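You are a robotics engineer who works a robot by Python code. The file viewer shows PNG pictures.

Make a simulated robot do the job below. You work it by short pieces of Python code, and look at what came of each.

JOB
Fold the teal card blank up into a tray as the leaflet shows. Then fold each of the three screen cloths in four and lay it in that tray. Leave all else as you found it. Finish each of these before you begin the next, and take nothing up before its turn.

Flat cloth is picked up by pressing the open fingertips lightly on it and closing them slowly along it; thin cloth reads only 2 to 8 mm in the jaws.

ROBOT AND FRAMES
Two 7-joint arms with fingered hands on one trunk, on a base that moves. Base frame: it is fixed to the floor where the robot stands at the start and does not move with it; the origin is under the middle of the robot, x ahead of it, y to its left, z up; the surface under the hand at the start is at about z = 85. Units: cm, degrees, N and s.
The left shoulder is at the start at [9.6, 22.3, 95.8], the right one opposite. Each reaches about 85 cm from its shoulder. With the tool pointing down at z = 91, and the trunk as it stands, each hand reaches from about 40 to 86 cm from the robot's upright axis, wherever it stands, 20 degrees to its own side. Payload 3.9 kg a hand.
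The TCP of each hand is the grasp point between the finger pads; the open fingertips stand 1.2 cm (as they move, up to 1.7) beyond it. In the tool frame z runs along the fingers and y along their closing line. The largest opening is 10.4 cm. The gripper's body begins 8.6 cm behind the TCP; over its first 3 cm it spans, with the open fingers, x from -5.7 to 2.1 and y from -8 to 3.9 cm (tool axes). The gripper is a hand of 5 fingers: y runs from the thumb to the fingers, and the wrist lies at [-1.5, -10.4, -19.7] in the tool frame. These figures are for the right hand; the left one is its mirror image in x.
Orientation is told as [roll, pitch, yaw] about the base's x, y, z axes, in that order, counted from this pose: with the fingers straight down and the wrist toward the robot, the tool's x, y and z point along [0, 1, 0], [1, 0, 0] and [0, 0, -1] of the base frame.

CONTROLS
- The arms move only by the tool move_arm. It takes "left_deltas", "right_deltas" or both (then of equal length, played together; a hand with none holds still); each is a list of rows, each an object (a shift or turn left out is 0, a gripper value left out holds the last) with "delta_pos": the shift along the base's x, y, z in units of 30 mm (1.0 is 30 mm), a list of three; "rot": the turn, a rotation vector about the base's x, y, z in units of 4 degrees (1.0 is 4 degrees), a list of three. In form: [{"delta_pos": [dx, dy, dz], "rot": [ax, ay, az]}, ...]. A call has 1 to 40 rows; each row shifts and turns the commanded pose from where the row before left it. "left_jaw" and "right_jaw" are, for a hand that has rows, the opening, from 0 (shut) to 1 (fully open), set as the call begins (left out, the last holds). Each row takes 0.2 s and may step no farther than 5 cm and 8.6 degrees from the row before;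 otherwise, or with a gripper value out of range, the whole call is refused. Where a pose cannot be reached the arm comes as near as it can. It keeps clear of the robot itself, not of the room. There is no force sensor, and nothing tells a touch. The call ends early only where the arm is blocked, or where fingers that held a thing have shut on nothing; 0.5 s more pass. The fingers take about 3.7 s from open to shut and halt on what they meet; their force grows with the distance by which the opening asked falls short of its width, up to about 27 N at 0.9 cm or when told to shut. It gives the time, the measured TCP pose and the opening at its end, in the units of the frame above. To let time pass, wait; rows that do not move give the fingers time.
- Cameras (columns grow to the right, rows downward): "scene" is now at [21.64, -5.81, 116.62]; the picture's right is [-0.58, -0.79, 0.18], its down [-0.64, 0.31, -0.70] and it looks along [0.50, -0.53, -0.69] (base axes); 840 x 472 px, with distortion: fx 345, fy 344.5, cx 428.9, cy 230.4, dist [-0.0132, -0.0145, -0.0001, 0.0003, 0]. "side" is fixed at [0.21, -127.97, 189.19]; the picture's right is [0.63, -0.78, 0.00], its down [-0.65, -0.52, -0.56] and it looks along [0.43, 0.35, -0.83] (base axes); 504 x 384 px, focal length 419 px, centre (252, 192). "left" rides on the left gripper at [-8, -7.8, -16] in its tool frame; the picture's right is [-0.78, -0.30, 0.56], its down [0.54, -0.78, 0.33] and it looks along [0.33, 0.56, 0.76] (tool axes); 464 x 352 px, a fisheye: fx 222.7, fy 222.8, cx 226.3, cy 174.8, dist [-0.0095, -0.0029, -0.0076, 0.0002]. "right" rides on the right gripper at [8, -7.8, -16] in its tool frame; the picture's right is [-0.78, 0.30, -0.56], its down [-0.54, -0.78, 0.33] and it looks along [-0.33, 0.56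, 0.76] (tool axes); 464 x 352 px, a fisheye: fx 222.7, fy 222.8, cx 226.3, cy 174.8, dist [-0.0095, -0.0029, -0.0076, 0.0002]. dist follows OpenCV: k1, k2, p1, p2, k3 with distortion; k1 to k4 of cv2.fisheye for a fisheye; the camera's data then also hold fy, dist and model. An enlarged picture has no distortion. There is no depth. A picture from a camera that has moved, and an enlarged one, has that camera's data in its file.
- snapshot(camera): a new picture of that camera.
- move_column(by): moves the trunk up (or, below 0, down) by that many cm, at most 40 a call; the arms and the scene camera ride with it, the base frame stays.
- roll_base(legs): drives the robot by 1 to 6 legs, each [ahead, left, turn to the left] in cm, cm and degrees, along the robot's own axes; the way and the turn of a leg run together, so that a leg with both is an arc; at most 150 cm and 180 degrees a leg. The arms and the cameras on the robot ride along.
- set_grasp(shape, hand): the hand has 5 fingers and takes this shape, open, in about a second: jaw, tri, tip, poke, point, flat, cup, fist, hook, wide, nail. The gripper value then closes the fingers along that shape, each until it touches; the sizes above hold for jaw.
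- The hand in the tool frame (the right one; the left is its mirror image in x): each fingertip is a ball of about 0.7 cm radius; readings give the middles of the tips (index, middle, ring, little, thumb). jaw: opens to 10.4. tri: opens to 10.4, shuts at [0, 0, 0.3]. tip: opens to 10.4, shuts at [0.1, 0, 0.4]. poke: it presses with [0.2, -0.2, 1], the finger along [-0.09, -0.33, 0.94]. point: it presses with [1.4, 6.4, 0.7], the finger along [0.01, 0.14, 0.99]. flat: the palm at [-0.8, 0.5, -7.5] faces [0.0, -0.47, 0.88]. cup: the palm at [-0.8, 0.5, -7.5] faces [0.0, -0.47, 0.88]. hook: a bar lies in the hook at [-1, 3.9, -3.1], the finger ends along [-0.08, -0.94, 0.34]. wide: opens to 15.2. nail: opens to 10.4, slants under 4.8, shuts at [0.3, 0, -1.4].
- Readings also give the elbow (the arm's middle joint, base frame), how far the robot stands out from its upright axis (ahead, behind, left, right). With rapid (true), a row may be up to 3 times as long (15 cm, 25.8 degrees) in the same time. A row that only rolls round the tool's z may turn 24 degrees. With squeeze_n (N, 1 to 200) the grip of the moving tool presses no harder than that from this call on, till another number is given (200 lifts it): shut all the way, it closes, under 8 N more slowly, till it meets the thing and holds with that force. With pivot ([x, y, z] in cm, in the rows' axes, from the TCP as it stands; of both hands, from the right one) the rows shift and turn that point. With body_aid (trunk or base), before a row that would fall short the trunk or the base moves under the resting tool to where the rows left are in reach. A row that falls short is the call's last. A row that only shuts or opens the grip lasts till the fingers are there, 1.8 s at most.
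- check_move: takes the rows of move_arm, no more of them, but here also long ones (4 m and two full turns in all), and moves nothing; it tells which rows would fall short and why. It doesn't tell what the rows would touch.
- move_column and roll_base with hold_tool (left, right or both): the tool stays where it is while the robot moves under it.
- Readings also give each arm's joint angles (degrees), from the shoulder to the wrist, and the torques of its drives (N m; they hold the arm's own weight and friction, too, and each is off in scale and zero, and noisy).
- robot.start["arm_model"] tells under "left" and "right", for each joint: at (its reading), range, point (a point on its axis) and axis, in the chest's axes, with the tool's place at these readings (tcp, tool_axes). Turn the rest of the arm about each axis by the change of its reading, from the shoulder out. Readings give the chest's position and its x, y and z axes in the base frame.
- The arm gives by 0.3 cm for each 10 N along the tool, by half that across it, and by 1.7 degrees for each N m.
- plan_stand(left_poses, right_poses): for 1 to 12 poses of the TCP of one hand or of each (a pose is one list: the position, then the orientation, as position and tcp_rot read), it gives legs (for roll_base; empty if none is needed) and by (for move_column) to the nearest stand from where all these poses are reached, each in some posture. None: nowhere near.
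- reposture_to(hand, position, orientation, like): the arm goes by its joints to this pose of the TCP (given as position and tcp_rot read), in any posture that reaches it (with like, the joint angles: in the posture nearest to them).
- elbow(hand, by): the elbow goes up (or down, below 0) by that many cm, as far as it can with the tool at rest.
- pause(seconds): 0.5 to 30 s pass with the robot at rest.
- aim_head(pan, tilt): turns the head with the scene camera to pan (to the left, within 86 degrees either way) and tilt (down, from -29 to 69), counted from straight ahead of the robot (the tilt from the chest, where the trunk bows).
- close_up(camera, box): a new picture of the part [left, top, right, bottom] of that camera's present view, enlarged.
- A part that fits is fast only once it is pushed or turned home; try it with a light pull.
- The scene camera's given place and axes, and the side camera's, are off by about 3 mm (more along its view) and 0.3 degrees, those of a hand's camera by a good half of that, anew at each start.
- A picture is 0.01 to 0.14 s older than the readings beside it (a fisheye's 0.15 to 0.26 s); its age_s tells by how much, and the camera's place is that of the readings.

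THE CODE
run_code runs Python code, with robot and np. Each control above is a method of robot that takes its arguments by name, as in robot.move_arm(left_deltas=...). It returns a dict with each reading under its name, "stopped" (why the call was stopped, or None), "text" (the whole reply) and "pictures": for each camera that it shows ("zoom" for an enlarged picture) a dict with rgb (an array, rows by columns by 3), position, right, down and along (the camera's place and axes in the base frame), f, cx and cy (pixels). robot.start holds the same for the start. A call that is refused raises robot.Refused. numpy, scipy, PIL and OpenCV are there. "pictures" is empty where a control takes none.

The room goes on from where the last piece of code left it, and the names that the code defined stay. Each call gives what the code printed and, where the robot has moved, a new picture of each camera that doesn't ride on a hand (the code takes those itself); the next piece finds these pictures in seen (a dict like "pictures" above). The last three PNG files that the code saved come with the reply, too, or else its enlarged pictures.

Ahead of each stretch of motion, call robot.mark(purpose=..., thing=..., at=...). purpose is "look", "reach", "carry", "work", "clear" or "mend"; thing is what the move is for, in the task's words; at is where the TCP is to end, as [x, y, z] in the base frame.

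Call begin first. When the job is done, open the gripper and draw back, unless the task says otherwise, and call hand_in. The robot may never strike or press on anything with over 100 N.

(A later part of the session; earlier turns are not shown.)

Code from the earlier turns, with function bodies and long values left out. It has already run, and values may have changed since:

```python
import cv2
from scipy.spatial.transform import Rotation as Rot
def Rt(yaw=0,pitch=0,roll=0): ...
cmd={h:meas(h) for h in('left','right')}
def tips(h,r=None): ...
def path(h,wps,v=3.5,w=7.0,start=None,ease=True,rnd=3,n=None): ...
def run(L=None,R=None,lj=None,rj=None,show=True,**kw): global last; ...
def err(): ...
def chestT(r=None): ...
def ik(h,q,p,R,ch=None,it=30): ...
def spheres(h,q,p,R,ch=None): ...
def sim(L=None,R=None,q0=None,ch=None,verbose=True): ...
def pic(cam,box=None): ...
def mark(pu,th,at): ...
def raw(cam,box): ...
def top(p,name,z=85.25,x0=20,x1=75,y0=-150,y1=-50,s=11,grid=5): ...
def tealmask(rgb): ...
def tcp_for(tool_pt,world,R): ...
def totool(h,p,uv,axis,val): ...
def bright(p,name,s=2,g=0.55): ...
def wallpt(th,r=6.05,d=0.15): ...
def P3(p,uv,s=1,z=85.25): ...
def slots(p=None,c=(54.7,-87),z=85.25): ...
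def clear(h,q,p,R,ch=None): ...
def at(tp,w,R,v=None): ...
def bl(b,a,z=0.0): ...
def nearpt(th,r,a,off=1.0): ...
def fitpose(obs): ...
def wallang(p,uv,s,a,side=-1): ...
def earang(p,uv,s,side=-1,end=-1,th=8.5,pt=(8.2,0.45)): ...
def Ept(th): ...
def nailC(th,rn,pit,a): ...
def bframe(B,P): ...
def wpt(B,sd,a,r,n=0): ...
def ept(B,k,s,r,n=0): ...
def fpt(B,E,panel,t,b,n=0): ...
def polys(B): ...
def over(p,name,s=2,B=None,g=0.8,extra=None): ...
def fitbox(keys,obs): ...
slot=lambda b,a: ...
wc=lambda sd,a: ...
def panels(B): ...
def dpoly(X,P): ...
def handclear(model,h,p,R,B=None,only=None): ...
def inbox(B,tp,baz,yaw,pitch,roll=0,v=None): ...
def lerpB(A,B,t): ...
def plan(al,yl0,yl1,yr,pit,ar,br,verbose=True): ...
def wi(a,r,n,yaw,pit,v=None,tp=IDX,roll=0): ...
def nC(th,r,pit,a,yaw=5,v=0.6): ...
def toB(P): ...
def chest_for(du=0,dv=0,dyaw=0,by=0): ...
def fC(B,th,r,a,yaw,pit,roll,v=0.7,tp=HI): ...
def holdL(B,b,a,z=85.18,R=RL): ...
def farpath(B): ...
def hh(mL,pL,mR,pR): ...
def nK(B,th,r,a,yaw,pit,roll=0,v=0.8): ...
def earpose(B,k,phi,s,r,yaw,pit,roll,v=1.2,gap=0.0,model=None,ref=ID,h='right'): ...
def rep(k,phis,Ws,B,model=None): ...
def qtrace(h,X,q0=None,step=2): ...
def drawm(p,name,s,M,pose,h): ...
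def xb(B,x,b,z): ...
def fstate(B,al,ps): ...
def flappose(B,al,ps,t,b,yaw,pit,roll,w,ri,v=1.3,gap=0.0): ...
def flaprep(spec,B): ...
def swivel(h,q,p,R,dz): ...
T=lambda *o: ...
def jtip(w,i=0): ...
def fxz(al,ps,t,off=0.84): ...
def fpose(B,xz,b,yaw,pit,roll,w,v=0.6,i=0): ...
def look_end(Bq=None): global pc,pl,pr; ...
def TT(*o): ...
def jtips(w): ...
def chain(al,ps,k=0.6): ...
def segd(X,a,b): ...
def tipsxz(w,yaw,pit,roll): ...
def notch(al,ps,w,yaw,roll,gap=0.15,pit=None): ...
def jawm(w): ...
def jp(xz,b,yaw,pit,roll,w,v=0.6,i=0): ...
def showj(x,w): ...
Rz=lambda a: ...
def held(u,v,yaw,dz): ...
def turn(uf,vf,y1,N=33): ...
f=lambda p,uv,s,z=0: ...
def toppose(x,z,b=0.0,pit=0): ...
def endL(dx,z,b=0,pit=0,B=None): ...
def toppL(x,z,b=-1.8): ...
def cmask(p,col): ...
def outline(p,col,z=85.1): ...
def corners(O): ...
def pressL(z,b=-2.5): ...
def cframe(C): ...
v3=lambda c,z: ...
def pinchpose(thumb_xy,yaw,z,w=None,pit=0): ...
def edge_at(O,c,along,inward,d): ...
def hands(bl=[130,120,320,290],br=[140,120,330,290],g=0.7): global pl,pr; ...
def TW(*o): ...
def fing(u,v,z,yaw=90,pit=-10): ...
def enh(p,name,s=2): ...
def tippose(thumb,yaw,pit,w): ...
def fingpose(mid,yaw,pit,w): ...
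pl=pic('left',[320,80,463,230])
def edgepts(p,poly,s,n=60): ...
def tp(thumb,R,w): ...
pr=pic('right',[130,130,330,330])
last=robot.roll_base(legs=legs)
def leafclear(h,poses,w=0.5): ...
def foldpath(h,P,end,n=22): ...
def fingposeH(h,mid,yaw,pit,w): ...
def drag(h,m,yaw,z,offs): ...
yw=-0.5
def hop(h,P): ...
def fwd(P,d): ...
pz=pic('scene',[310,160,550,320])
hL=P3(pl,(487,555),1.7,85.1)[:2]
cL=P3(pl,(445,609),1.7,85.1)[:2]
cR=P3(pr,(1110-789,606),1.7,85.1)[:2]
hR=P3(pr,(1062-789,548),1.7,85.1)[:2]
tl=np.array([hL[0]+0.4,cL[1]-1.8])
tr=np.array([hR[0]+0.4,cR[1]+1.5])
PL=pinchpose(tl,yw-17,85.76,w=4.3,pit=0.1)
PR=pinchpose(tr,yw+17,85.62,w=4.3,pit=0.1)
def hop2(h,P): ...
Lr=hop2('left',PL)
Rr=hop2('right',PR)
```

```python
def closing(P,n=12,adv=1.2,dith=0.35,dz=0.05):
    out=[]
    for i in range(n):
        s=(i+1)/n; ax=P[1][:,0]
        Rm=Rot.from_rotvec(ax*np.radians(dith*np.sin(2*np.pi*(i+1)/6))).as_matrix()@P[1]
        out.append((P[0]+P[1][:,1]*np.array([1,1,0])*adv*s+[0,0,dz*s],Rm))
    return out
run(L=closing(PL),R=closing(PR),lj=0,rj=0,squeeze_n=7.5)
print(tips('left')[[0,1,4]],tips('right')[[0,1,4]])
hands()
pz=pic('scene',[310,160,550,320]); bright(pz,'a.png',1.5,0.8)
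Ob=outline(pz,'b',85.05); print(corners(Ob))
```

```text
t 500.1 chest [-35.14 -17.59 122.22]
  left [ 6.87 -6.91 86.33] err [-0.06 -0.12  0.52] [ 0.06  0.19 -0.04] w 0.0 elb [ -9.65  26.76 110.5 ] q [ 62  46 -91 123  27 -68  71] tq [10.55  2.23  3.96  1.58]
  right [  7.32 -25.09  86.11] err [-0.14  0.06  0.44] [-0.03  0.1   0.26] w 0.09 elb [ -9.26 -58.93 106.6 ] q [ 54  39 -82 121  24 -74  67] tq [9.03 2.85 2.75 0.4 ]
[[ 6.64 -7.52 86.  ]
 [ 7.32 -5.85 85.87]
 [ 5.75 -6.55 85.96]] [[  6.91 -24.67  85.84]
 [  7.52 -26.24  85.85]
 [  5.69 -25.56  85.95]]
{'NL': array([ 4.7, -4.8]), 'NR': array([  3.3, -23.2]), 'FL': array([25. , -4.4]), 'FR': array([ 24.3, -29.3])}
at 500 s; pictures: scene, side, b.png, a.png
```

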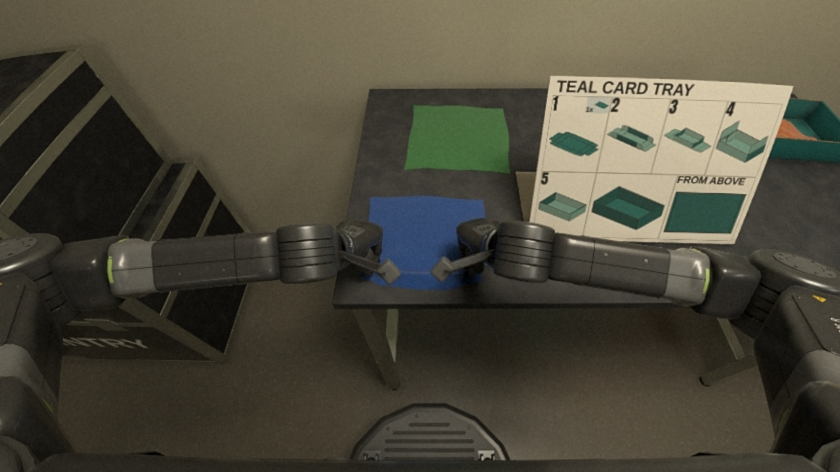

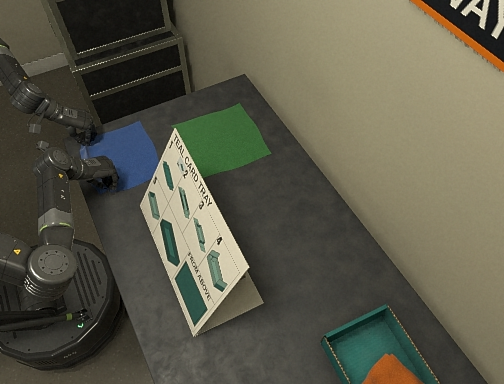

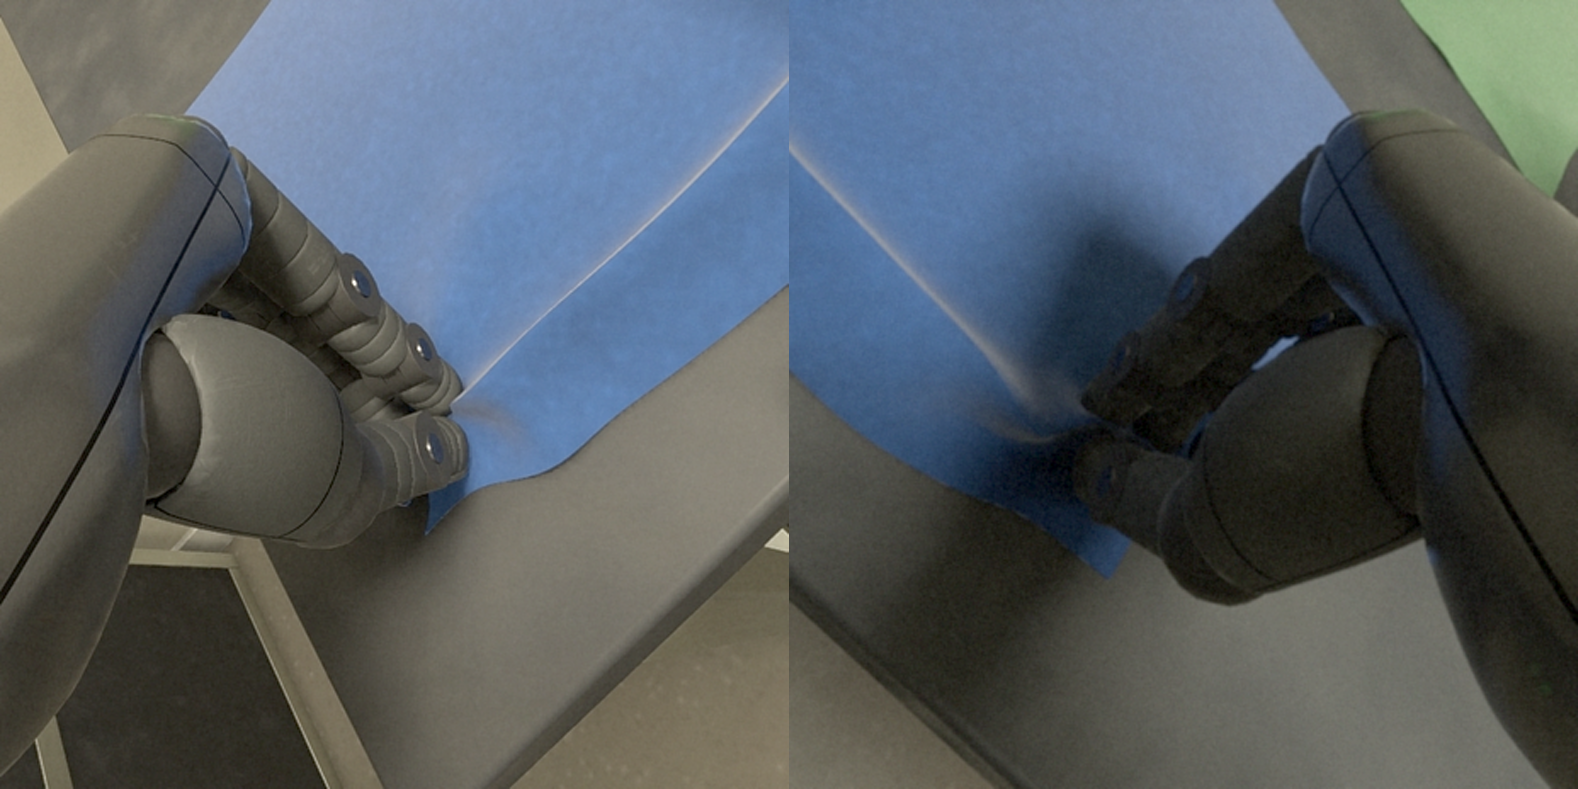

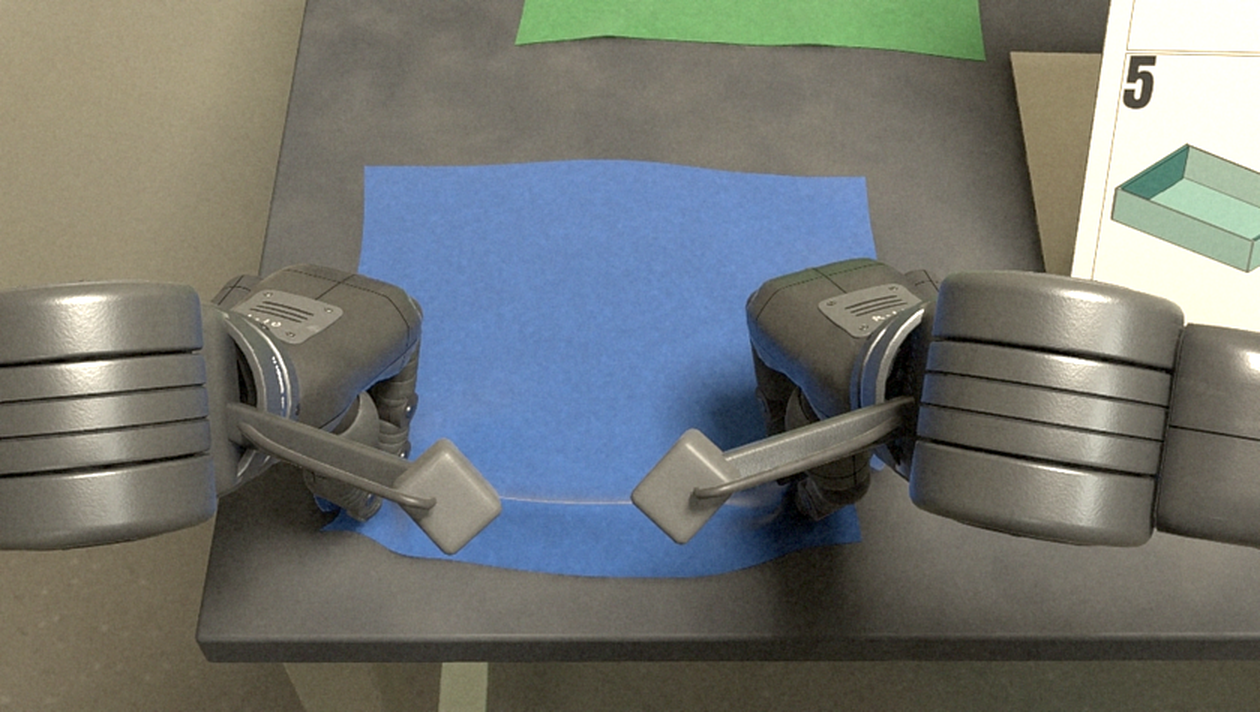

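```python
L0,RL=cmd['left']; R0_,RR=cmd['right']; RL=Rt(yw-17,0); RR=Rt(yw+17,0)
eL=np.array([20.3,-7.2,87.3]); eR=np.array([18.9,-26.8,87.3])
pkL=np.array([12.6,-7.0,92.6]); pkR=np.array([12.0,-26.2,92.0])
Lf=path('left',[(L0+[0.1,0,1.3],RL,0.7),(pkL,RL),(eL+[-1.5,0,1.0],RL),(eL,RL,0.8)],v=1.2,n=20)
Rf=path('right',[(R0_+[0.1,0,1.3],RR,0.7),(pkR,RR),(eR+[-1.5,0,1.0],RR),(eR,RR,0.8)],v=1.1,n=20)
sim(L=Lf,R=Rf); print(leafclear('right',Rf)); print([np.round(p,1).tolist() for p,_ in Lf[::2]])
mark('work','blue screen cloth',eR)
run(L=Lf[:12],R=Rf[:12],lj=0,rj=0,squeeze_n=12)
hands([100,90,350,320],[110,90,360,320])
pz=pic('scene',[310,140,550,300]); bright(pz,'a.png',1.5,0.8)
pd=pic('side',[55,100,205,210]); bright(pd,'c.png',1.5,0.9)
Ob=outline(pz,'b',85.05); print(corners(Ob))
```

```text
20 rows {'left -ikerr': (-0.0, 19, ''), 'left elbowbend': (95.6, 19, ''), 'left limit': (20.8, 2, 4), 'left leaflet': (24.2, 19, 'cam'), 'left wall': (44.9, 19, 'palm'), 'left table': (7.8, 0, 'palm'), 'right -ikerr': (-0.0, 19, ''), 'right elbowbend': (98.7, 19, ''), 'right limit': (23.3, 2, 4), 'right leaflet': (4.2, 19, 'palm'), 'right wall': (46.4, 19, 'palm'), 'right table': (7.7, 0, 'palm'), 'arms': (1.5, 0, ('cam', 'cam'))}
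   left end q [ 69  36 -88  96  42 -57  54] elbow [ -5.43  22.48 112.  ]
   right end q [ 61  35 -78  99  37 -63  53] elbow [ -6.64 -56.9  109.03]
(4.3, 19, 'palm')
[[6.9, -6.8, 86.0], [7.3, -6.8, 87.2], [8.6, -6.9, 88.7], [10.3, -6.9, 90.3], [11.9, -7.0, 91.8], [13.6, -7.0, 91.9], [15.5, -7.1, 90.6], [17.3, -7.2, 89.3], [19.0, -7.2, 88.2], [20.1, -7.2, 87.4]]
t 503.3 chest [-34.8  -17.59 122.21]
  left [14.66 -7.07 91.11] err [ 0.13 -0.01 -0.15] [-0.    0.32 -0.14] w 0.0 elb [ -6.92  25.2  113.4 ] q [ 70  42 -86 112  41 -66  60] tq [17.06  1.14  8.87  2.8 ]
  right [ 13.77 -26.42  90.72] err [ 0.05 -0.03 -0.1 ] [-0.1  -0.03  0.26] w 0.0 elb [ -7.29 -58.97 109.8 ] q [ 62  39 -78 114  36 -72  59] tq [13.1   2.28  5.89  2.12]
{'NL': array([14.1, -4.4]), 'NR': array([ 12.8, -26.3]), 'FL': array([22.4, -7.4]), 'FR': array([ 25. , -25.4])}
at 503 s; pictures: scene, side, b.png, a.png, c.png
```

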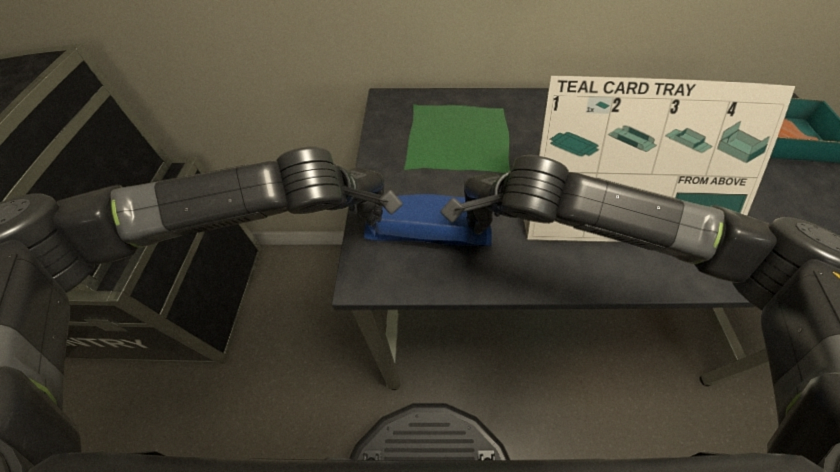

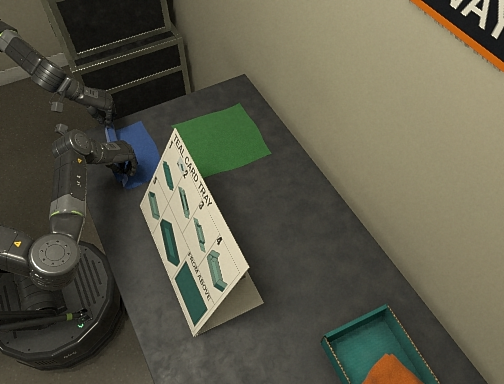

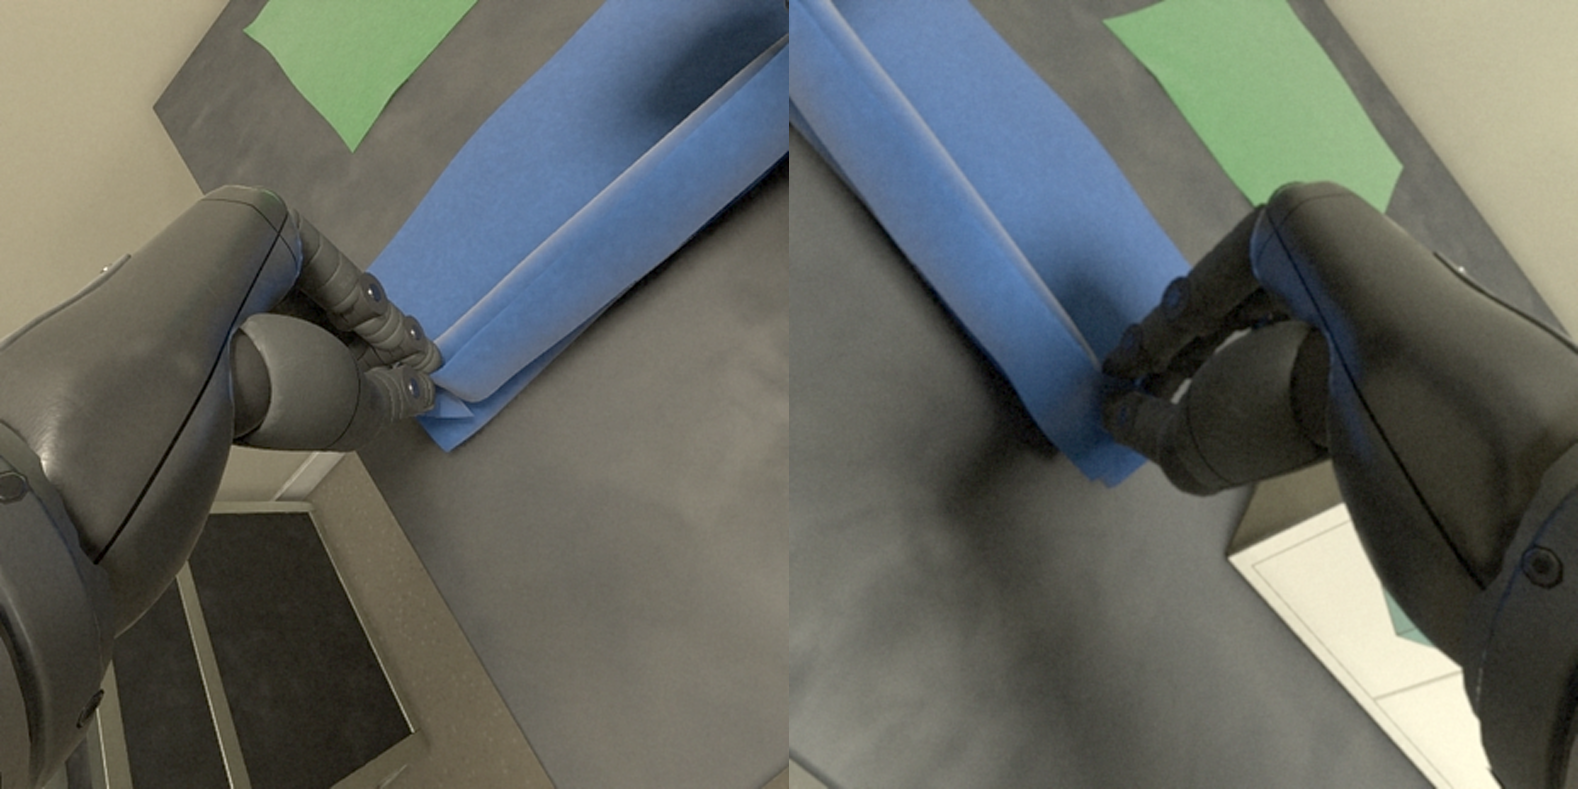

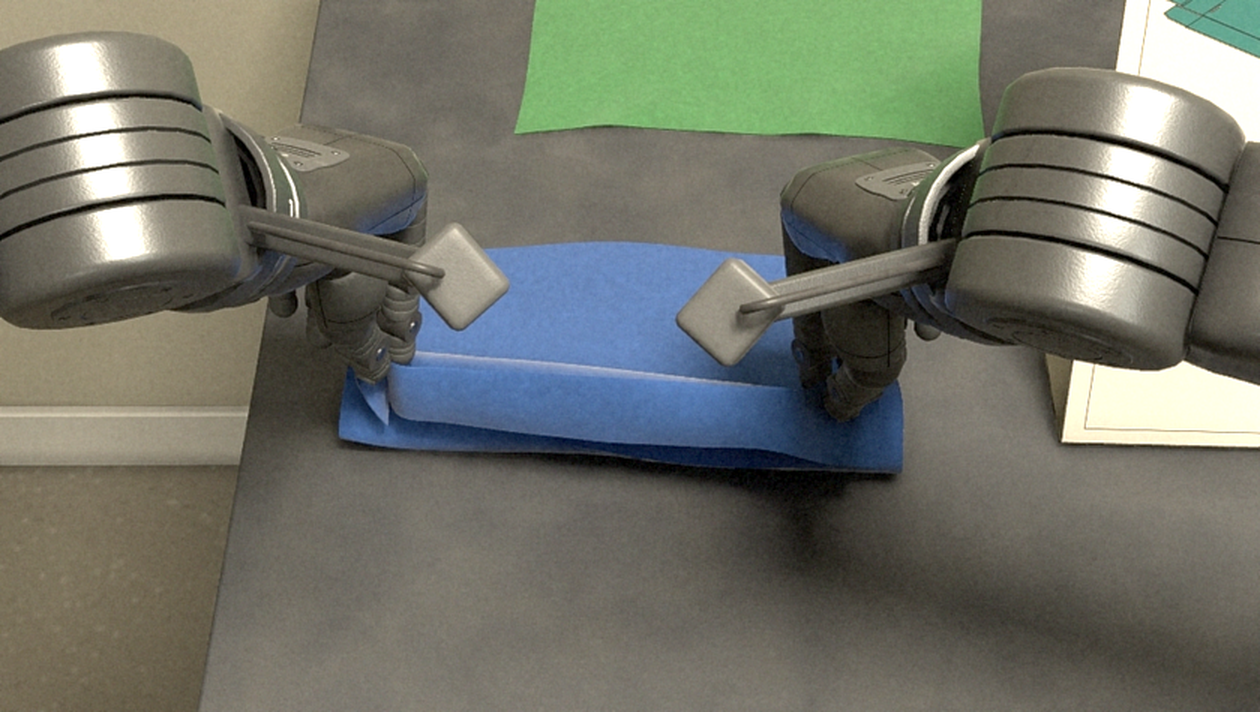

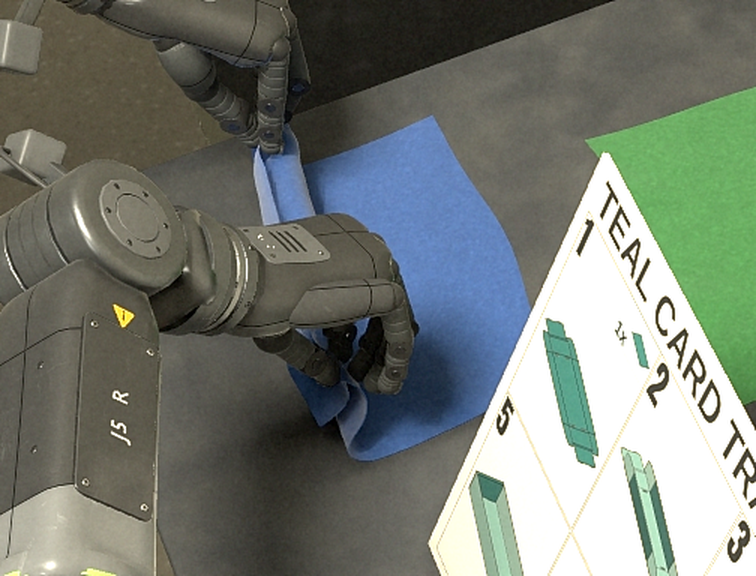

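```python
print('FL side',P3(pd,(432,116),1.5,85.05),'(side cam reads about +0.1,+0.3)')
print('far mid',P3(pz,(600,242),1.5,85.05),P3(pz,(760,255),1.5,85.05),P3(pz,(490,250),1.5,85.05))
print('fold L',P3(pz,(340,437),1.5,85.6),'fold R',P3(pz,(900,470),1.5,85.6))
pl=pic('left',[195,190,265,260]); bright(pl,'a.png',1.6,0.8)
pr=pic('right',[170,190,260,270]); bright(pr,'b.png',1.6,0.5)
print(tips('left'),tips('right'))
```

```text
FL side [25.4  -4.56 85.05] (side cam reads about +0.1,+0.3)
far mid [ 25.95 -16.22  85.05] [ 25.08 -24.2   85.05] [ 25.43 -10.72  85.05]
fold L [13.75 -4.58 85.6 ] fold R [ 11.94 -29.73  85.6 ]
[[14.8  -7.89 90.8 ]
 [14.7  -5.94 90.81]
 [15.48 -4.48 91.07]
 [16.16 -3.02 92.35]
 [14.16 -6.76 90.76]] [[ 13.45 -25.71  90.41]
 [ 14.03 -27.43  90.22]
 [ 14.52 -29.    90.59]
 [ 15.05 -30.55  91.93]
 [ 12.31 -26.82  90.39]]
at 503 s; pictures: a.png, b.png
```

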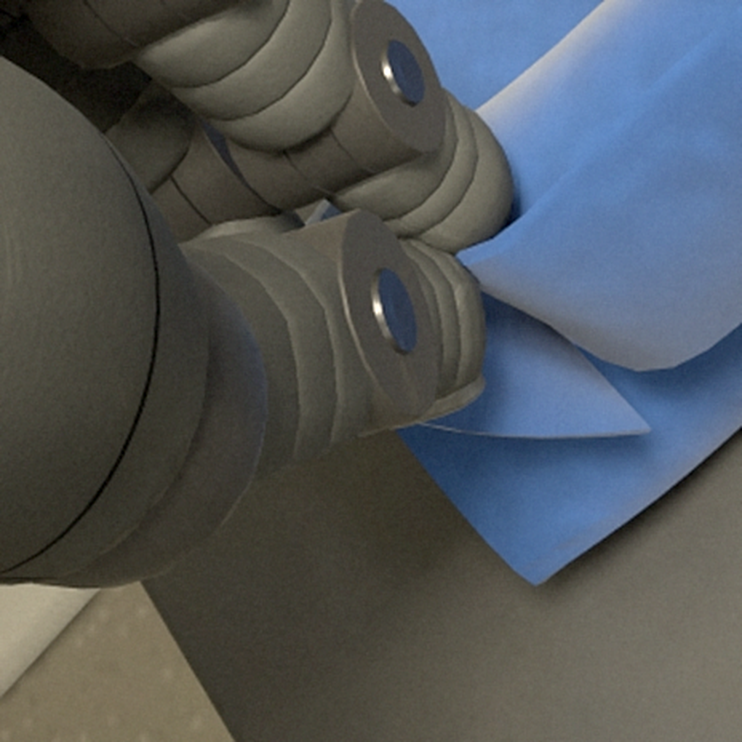

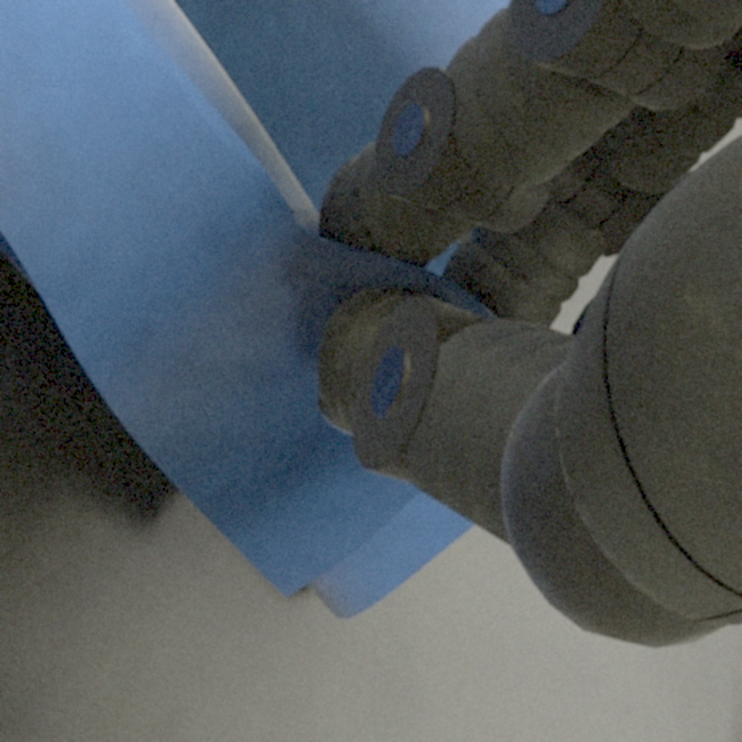

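```python
eL=np.array([19.3,-7.2,87.3]); eR=np.array([18.9,-26.9,87.3])
Lf=path('left',[(eL+[-1.3,0,1.1],RL),(eL,RL,0.8)],v=1.0,n=7,rnd=2); Rf=path('right',[(eR+[-1.3,0,1.1],RR),(eR,RR,0.8)],v=1.1,n=7,rnd=2)
run(L=Lf,R=Rf)
hands([100,120,330,330],[130,120,360,330])
pz=pic('scene',[320,160,530,290]); bright(pz,'a.png',1.5,0.8)
pd=pic('side',[70,105,190,205]); bright(pd,'c.png',1.8,0.9)
Ob=outline(pz,'b',85.8); 
for v_ in (-5.5,-8,-12,-17,-22,-26,-28.5): 
    m=np.abs(Ob[:,1]-v_)<0.3; print(v_,np.round([Ob[m,0].min(),Ob[m,0].max()],1) if m.any() else None)
```

```text
t 505.0 chest [-34.77 -17.59 122.19]
  left [19.5  -7.27 87.38] err [ 0.2  -0.07  0.08] [-0.16  0.16 -0.14] w 0.0 elb [ -5.63  22.93 112.2 ] q [ 69  37 -88  99  41 -58  56] tq [16.95  2.24  7.47  1.93]
  right [ 18.92 -26.87  87.15] err [ 0.02  0.03 -0.15] [0.04 0.22 0.16] w 0.0 elb [ -6.41 -57.18 108.7 ] q [ 61  35 -78 100  37 -64  53] tq [14.39  2.45  5.91  1.71]
-5.5 [14.4 19.1]
-8 [14.4 20. ]
-12 [14.4 24.3]
-17 [14.4 25.4]
-22 [13.7 22.1]
-26 [14.3 14.5]
-28.5 None
at 505 s; pictures: scene, side, b.png, a.png, c.png
```

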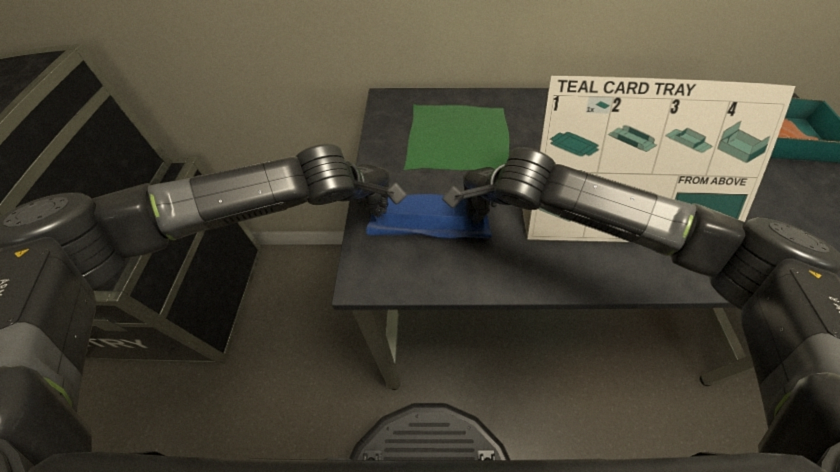

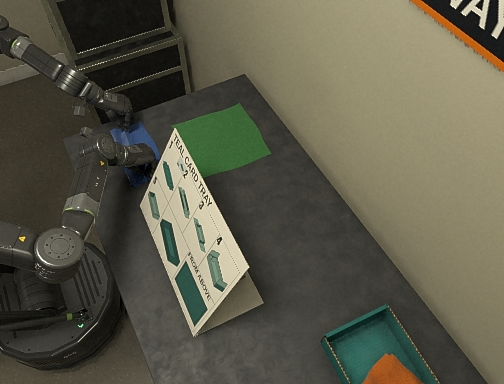

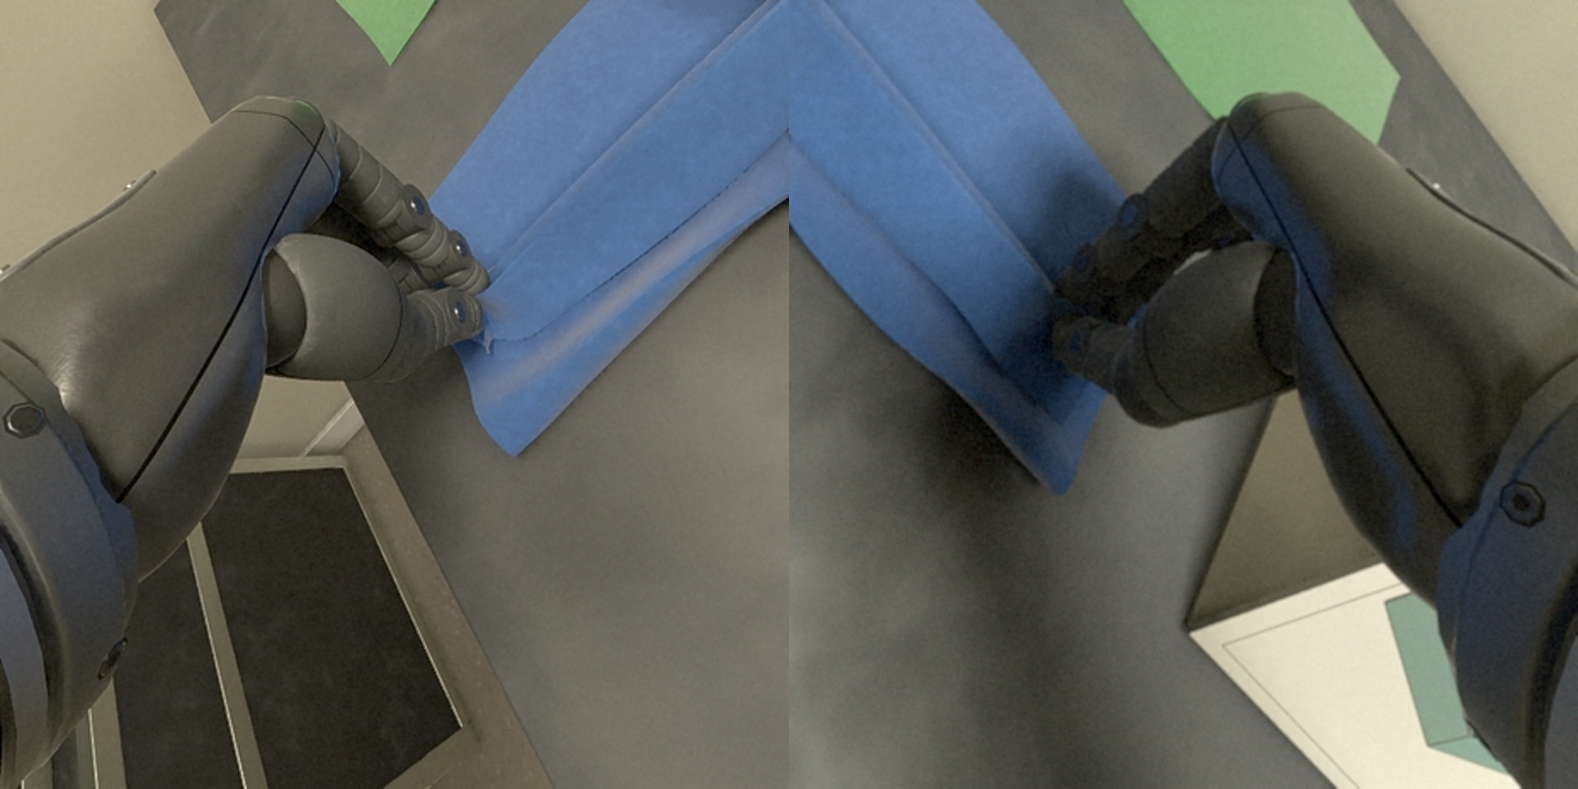

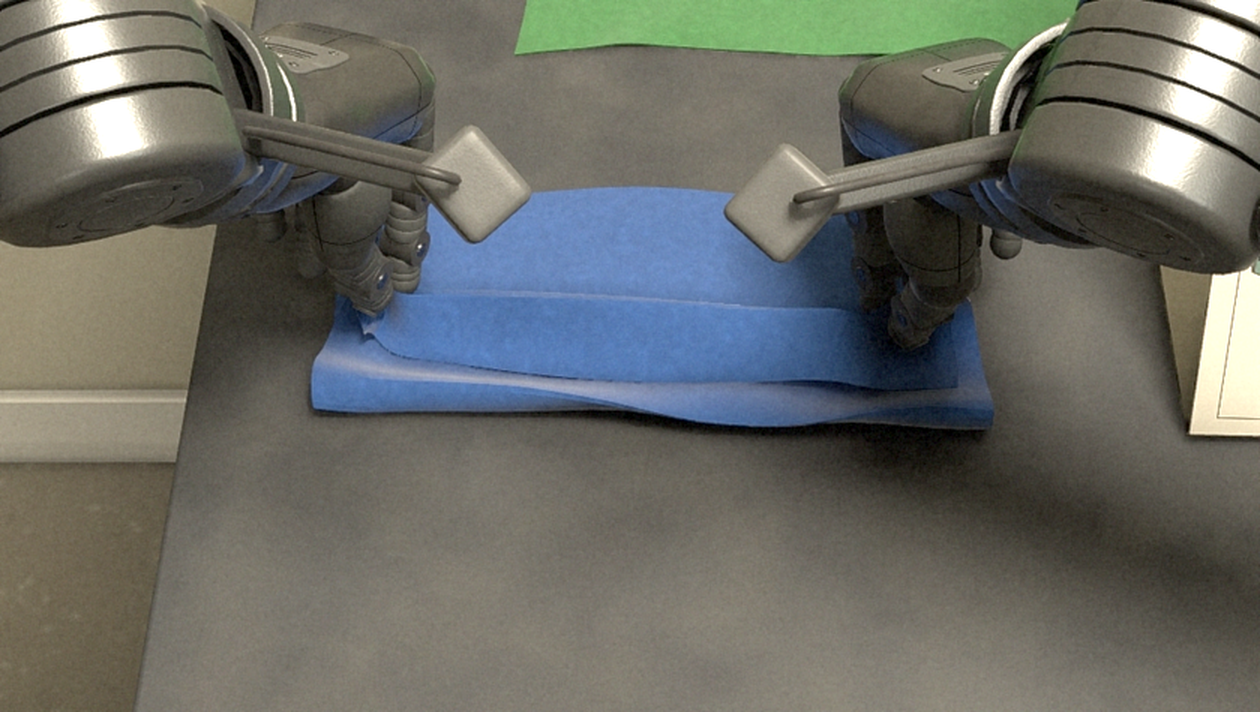

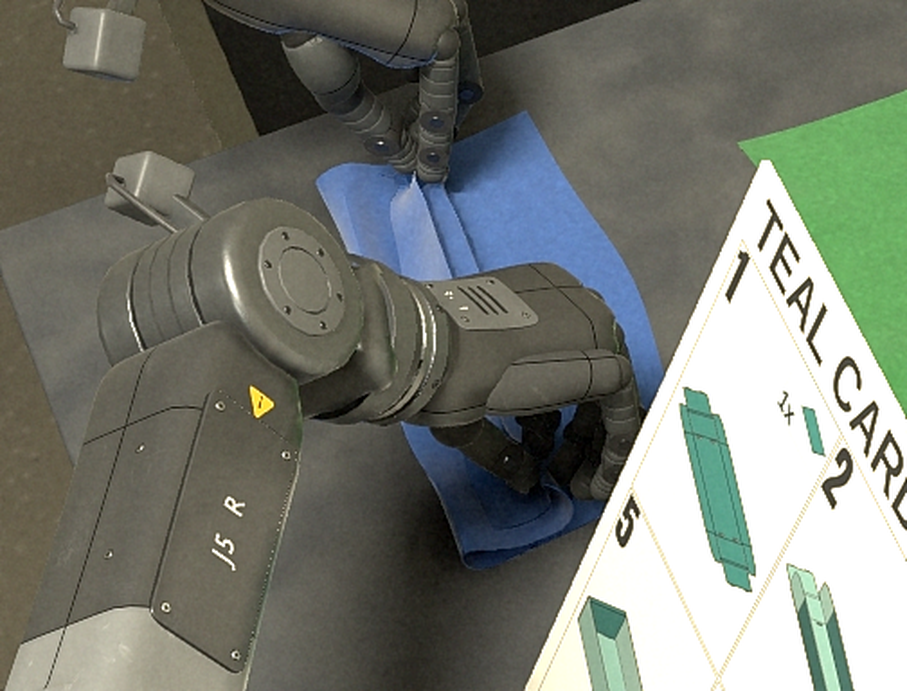

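```python
print(TW((pz,(314,405),1.5),(pl,(517,456),1.7)),TW((pz,(992,428),1.5),(pr,(1061-789,494),1.7)))
print(TW((pd,(317,183),1.8),(pl,(517,456),1.7)),TW((pd,(464,562),1.8),(pr,(1061-789,494),1.7)))
print('FL',P3(pd,(526,112),1.8,85.05), 'right hem corner',TW((pz,(957,387),1.5),(pr,(1061-789,427),1.7)))
```

```text
(array([14.83, -4.99, 85.56]), array([0., 0.])) (array([ 13.74, -30.08,  85.8 ]), array([0.16, 0.16]))
(array([14.76, -5.1 , 85.8 ]), array([0.01, 0.01])) (array([ 13.69, -29.97,  86.32]), array([0.02, 0.02]))
FL [25.28 -4.66 85.05] right hem corner (array([ 15.25, -28.81,  86.09]), array([0.03, 0.03]))
at 505 s; pictures: none, as the robot has not moved
```

```python
def nose():
    global pz,pd
    pz=pic('scene',[320,160,530,290]); bright(pz,'a.png',1.5,0.8)
    pd=pic('side',[70,105,190,205]); bright(pd,'c.png',1.8,0.9)
    hands([100,120,330,330],[130,120,360,330])
    a=np.asarray(pz['rgb']).astype(float); m=((a[...,2]>1.35*a[...,0])&(a[...,2]>22)).astype(np.uint8); m=cv2.morphologyEx(m,cv2.MORPH_OPEN,np.ones((3,3),np.uint8))
    out=[]
    for x in range(200,680,40):
        ys=np.nonzero(m[:,x])[0]
        if len(ys): out.append(np.round(P3(pz,(x,ys.max()),1,85.7)[:2],1).tolist())
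    print(out)
Lf=path('left',[(np.array([17.0,-7.2,89.6]),RL),(np.array([14.3,-7.1,90.2]),RL),(np.array([13.9,-7.1,88.4]),RL)],v=0.9,n=10,rnd=2)
Rf=path('right',[(np.array([16.8,-26.9,89.3]),RR),(np.array([14.6,-26.8,89.7]),RR),(np.array([14.4,-26.8,88.4]),RR)],v=0.9,n=10,rnd=2)
mark('mend','blue screen cloth',[17.8,-26.8,87.2])
run(L=Lf,R=Rf); nose()
```

```text
t 507.6 chest [-34.78 -17.58 122.25]
  left [14.05 -7.12 88.22] err [ 0.15 -0.02 -0.18] [-0.03  0.22 -0.14] w 0.0 elb [ -7.29  25.04 112.2 ] q [ 68  42 -88 111  37 -63  62] tq [17.18  2.95  8.52  2.8 ]
  right [ 14.51 -26.81  88.25] err [ 0.11 -0.01 -0.15] [-0.03  0.1   0.16] w 0.0 elb [ -7.68 -58.81 108.9 ] q [ 60  39 -79 110  34 -69  58] tq [13.28  3.35  5.88  2.16]
[[12.2, -6.9], [12.1, -9.1], [12.0, -11.3], [11.9, -13.5], [11.8, -15.6], [11.8, -17.8], [11.9, -20.0], [12.0, -22.1], [12.0, -24.3], [11.5, -26.4], [11.2, -28.6]]
at 509 s; pictures: scene, side, a.png, c.png, b.png
```

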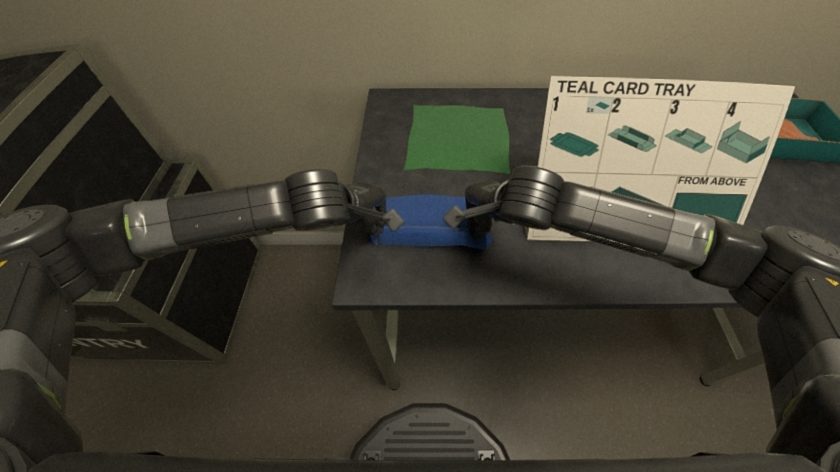

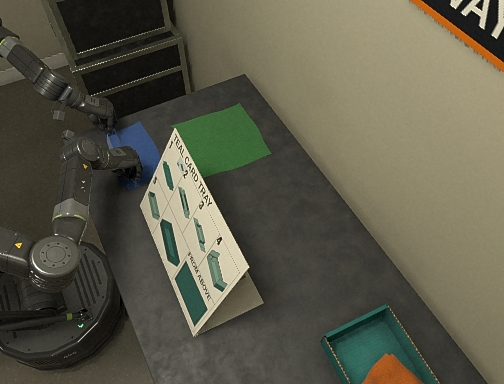

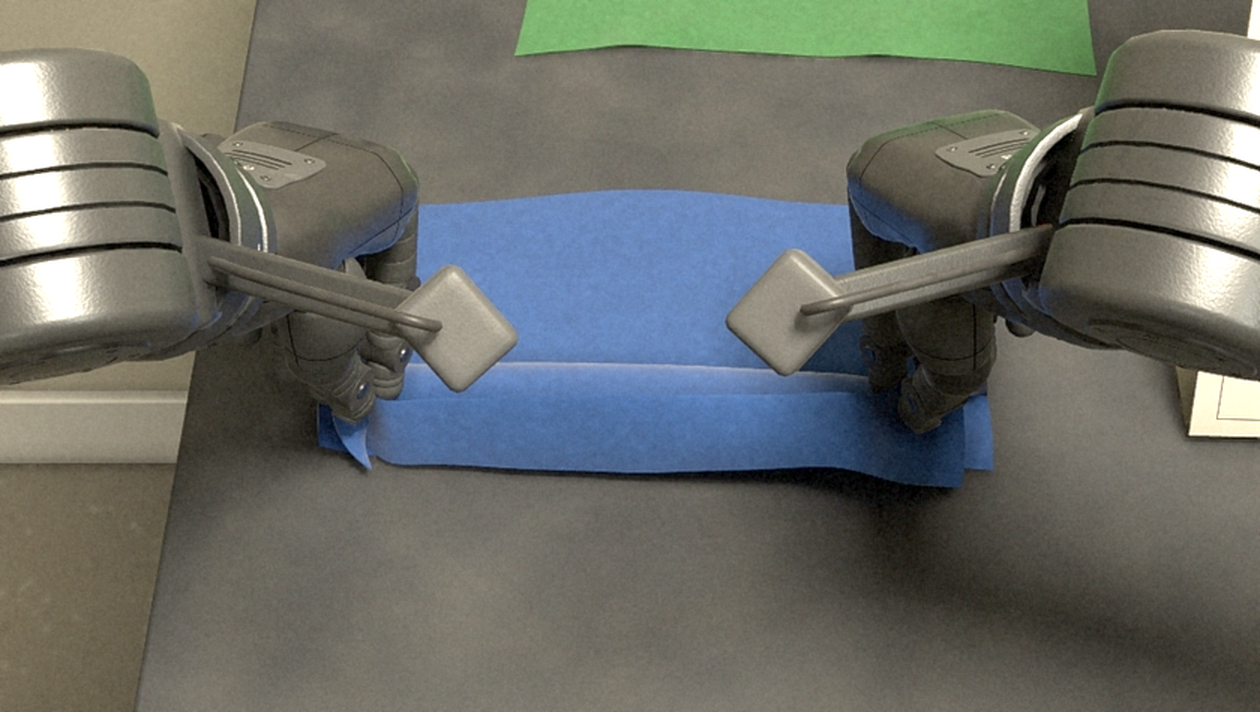

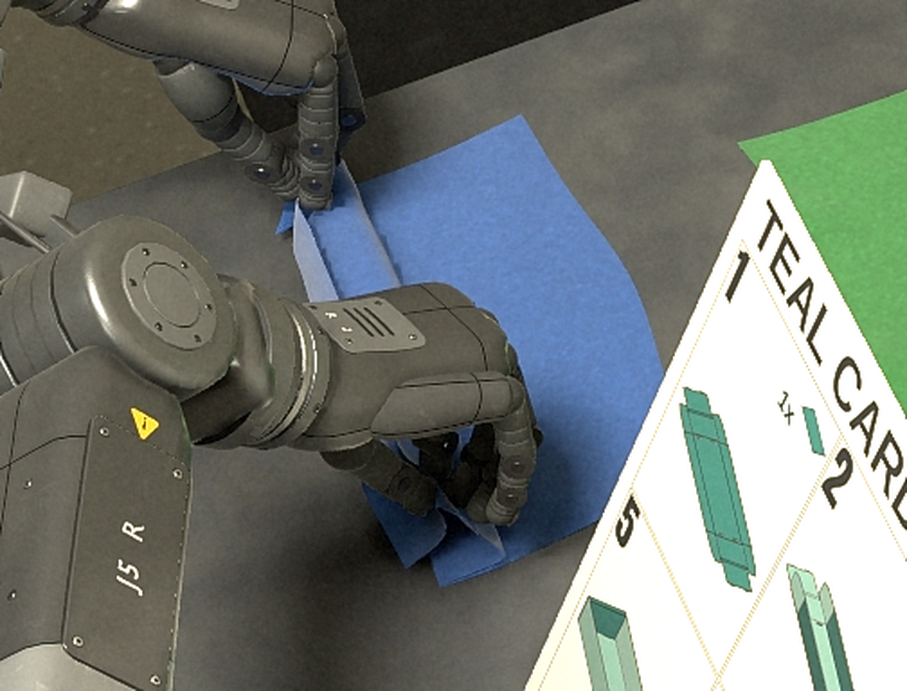

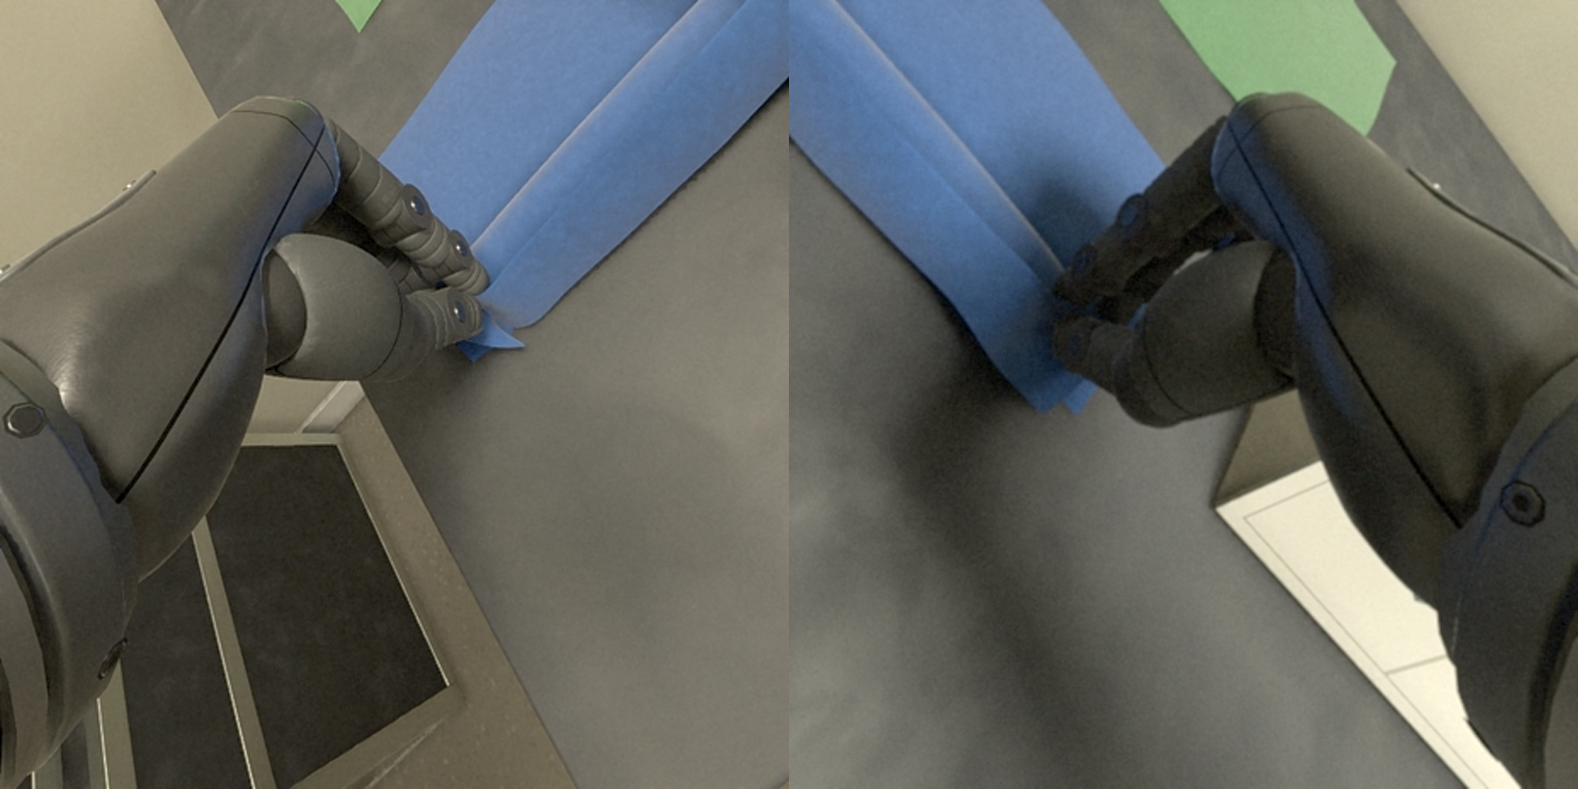

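```python
print(TW((pz,(319,447),1.5),(pl,(474,363),1.7)),TW((pz,(993,469),1.5),(pr,(1077-789,414),1.7)),TW((pd,(440,586),1.8),(pr,(1077-789,414),1.7)))
print('FL',P3(pd,(521,116),1.8,85.05),'far',P3(pz,(850,206),1.5,85.05),P3(pz,(430,205),1.5,85.05))
```

```text
(array([13.11, -5.28, 85.49]), array([0.07, 0.07])) (array([ 12.38, -29.99,  85.04]), array([0.04, 0.04])) (array([ 12.32, -29.9 ,  85.29]), array([0.02, 0.02]))
FL [24.97 -4.79 85.05] far [ 25.03 -25.52  85.05] [25.11 -8.52 85.05]
at 509 s; pictures: none, as the robot has not moved
```

```python
Lf=path('left',[(np.array([15.2,-7.1,87.4]),RL),(np.array([17.5,-7.2,87.2]),RL)],v=0.7,n=7,rnd=2)
Rf=path('right',[(np.array([15.3,-26.8,87.4]),RR),(np.array([17.3,-26.8,87.2]),RR)],v=0.7,n=7,rnd=2)
mark('work','blue screen cloth',[17.3,-26.8,87.2])
run(L=Lf,R=Rf); nose()
```

```text
t 510.8 chest [-34.78 -17.59 122.25]
  left [17.61 -7.22 87.02] err [ 0.11 -0.02 -0.18] [-0.    0.32 -0.14] w 0.0 elb [ -6.26  23.64 111.8 ] q [ 68  39 -88 102  39 -59  58] tq [18.61  2.68  9.02  2.23]
  right [ 17.35 -26.81  87.03] err [ 0.05 -0.01 -0.17] [-0.06  0.19  0.06] w 0.0 elb [ -6.94 -57.73 108.6 ] q [ 60  36 -78 103  35 -65  55] tq [14.38  2.08  5.91  2.28]
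[[22.3, -3.7], [14.8, -6.7], [14.6, -8.9], [14.4, -11.2], [14.1, -13.4], [14.0, -15.6], [13.9, -17.8], [14.0, -20.0], [14.1, -22.2], [14.1, -24.4], [24.7, -27.5], [15.5, -29.0]]
at 511 s; pictures: scene, side, a.png, c.png, b.png
```

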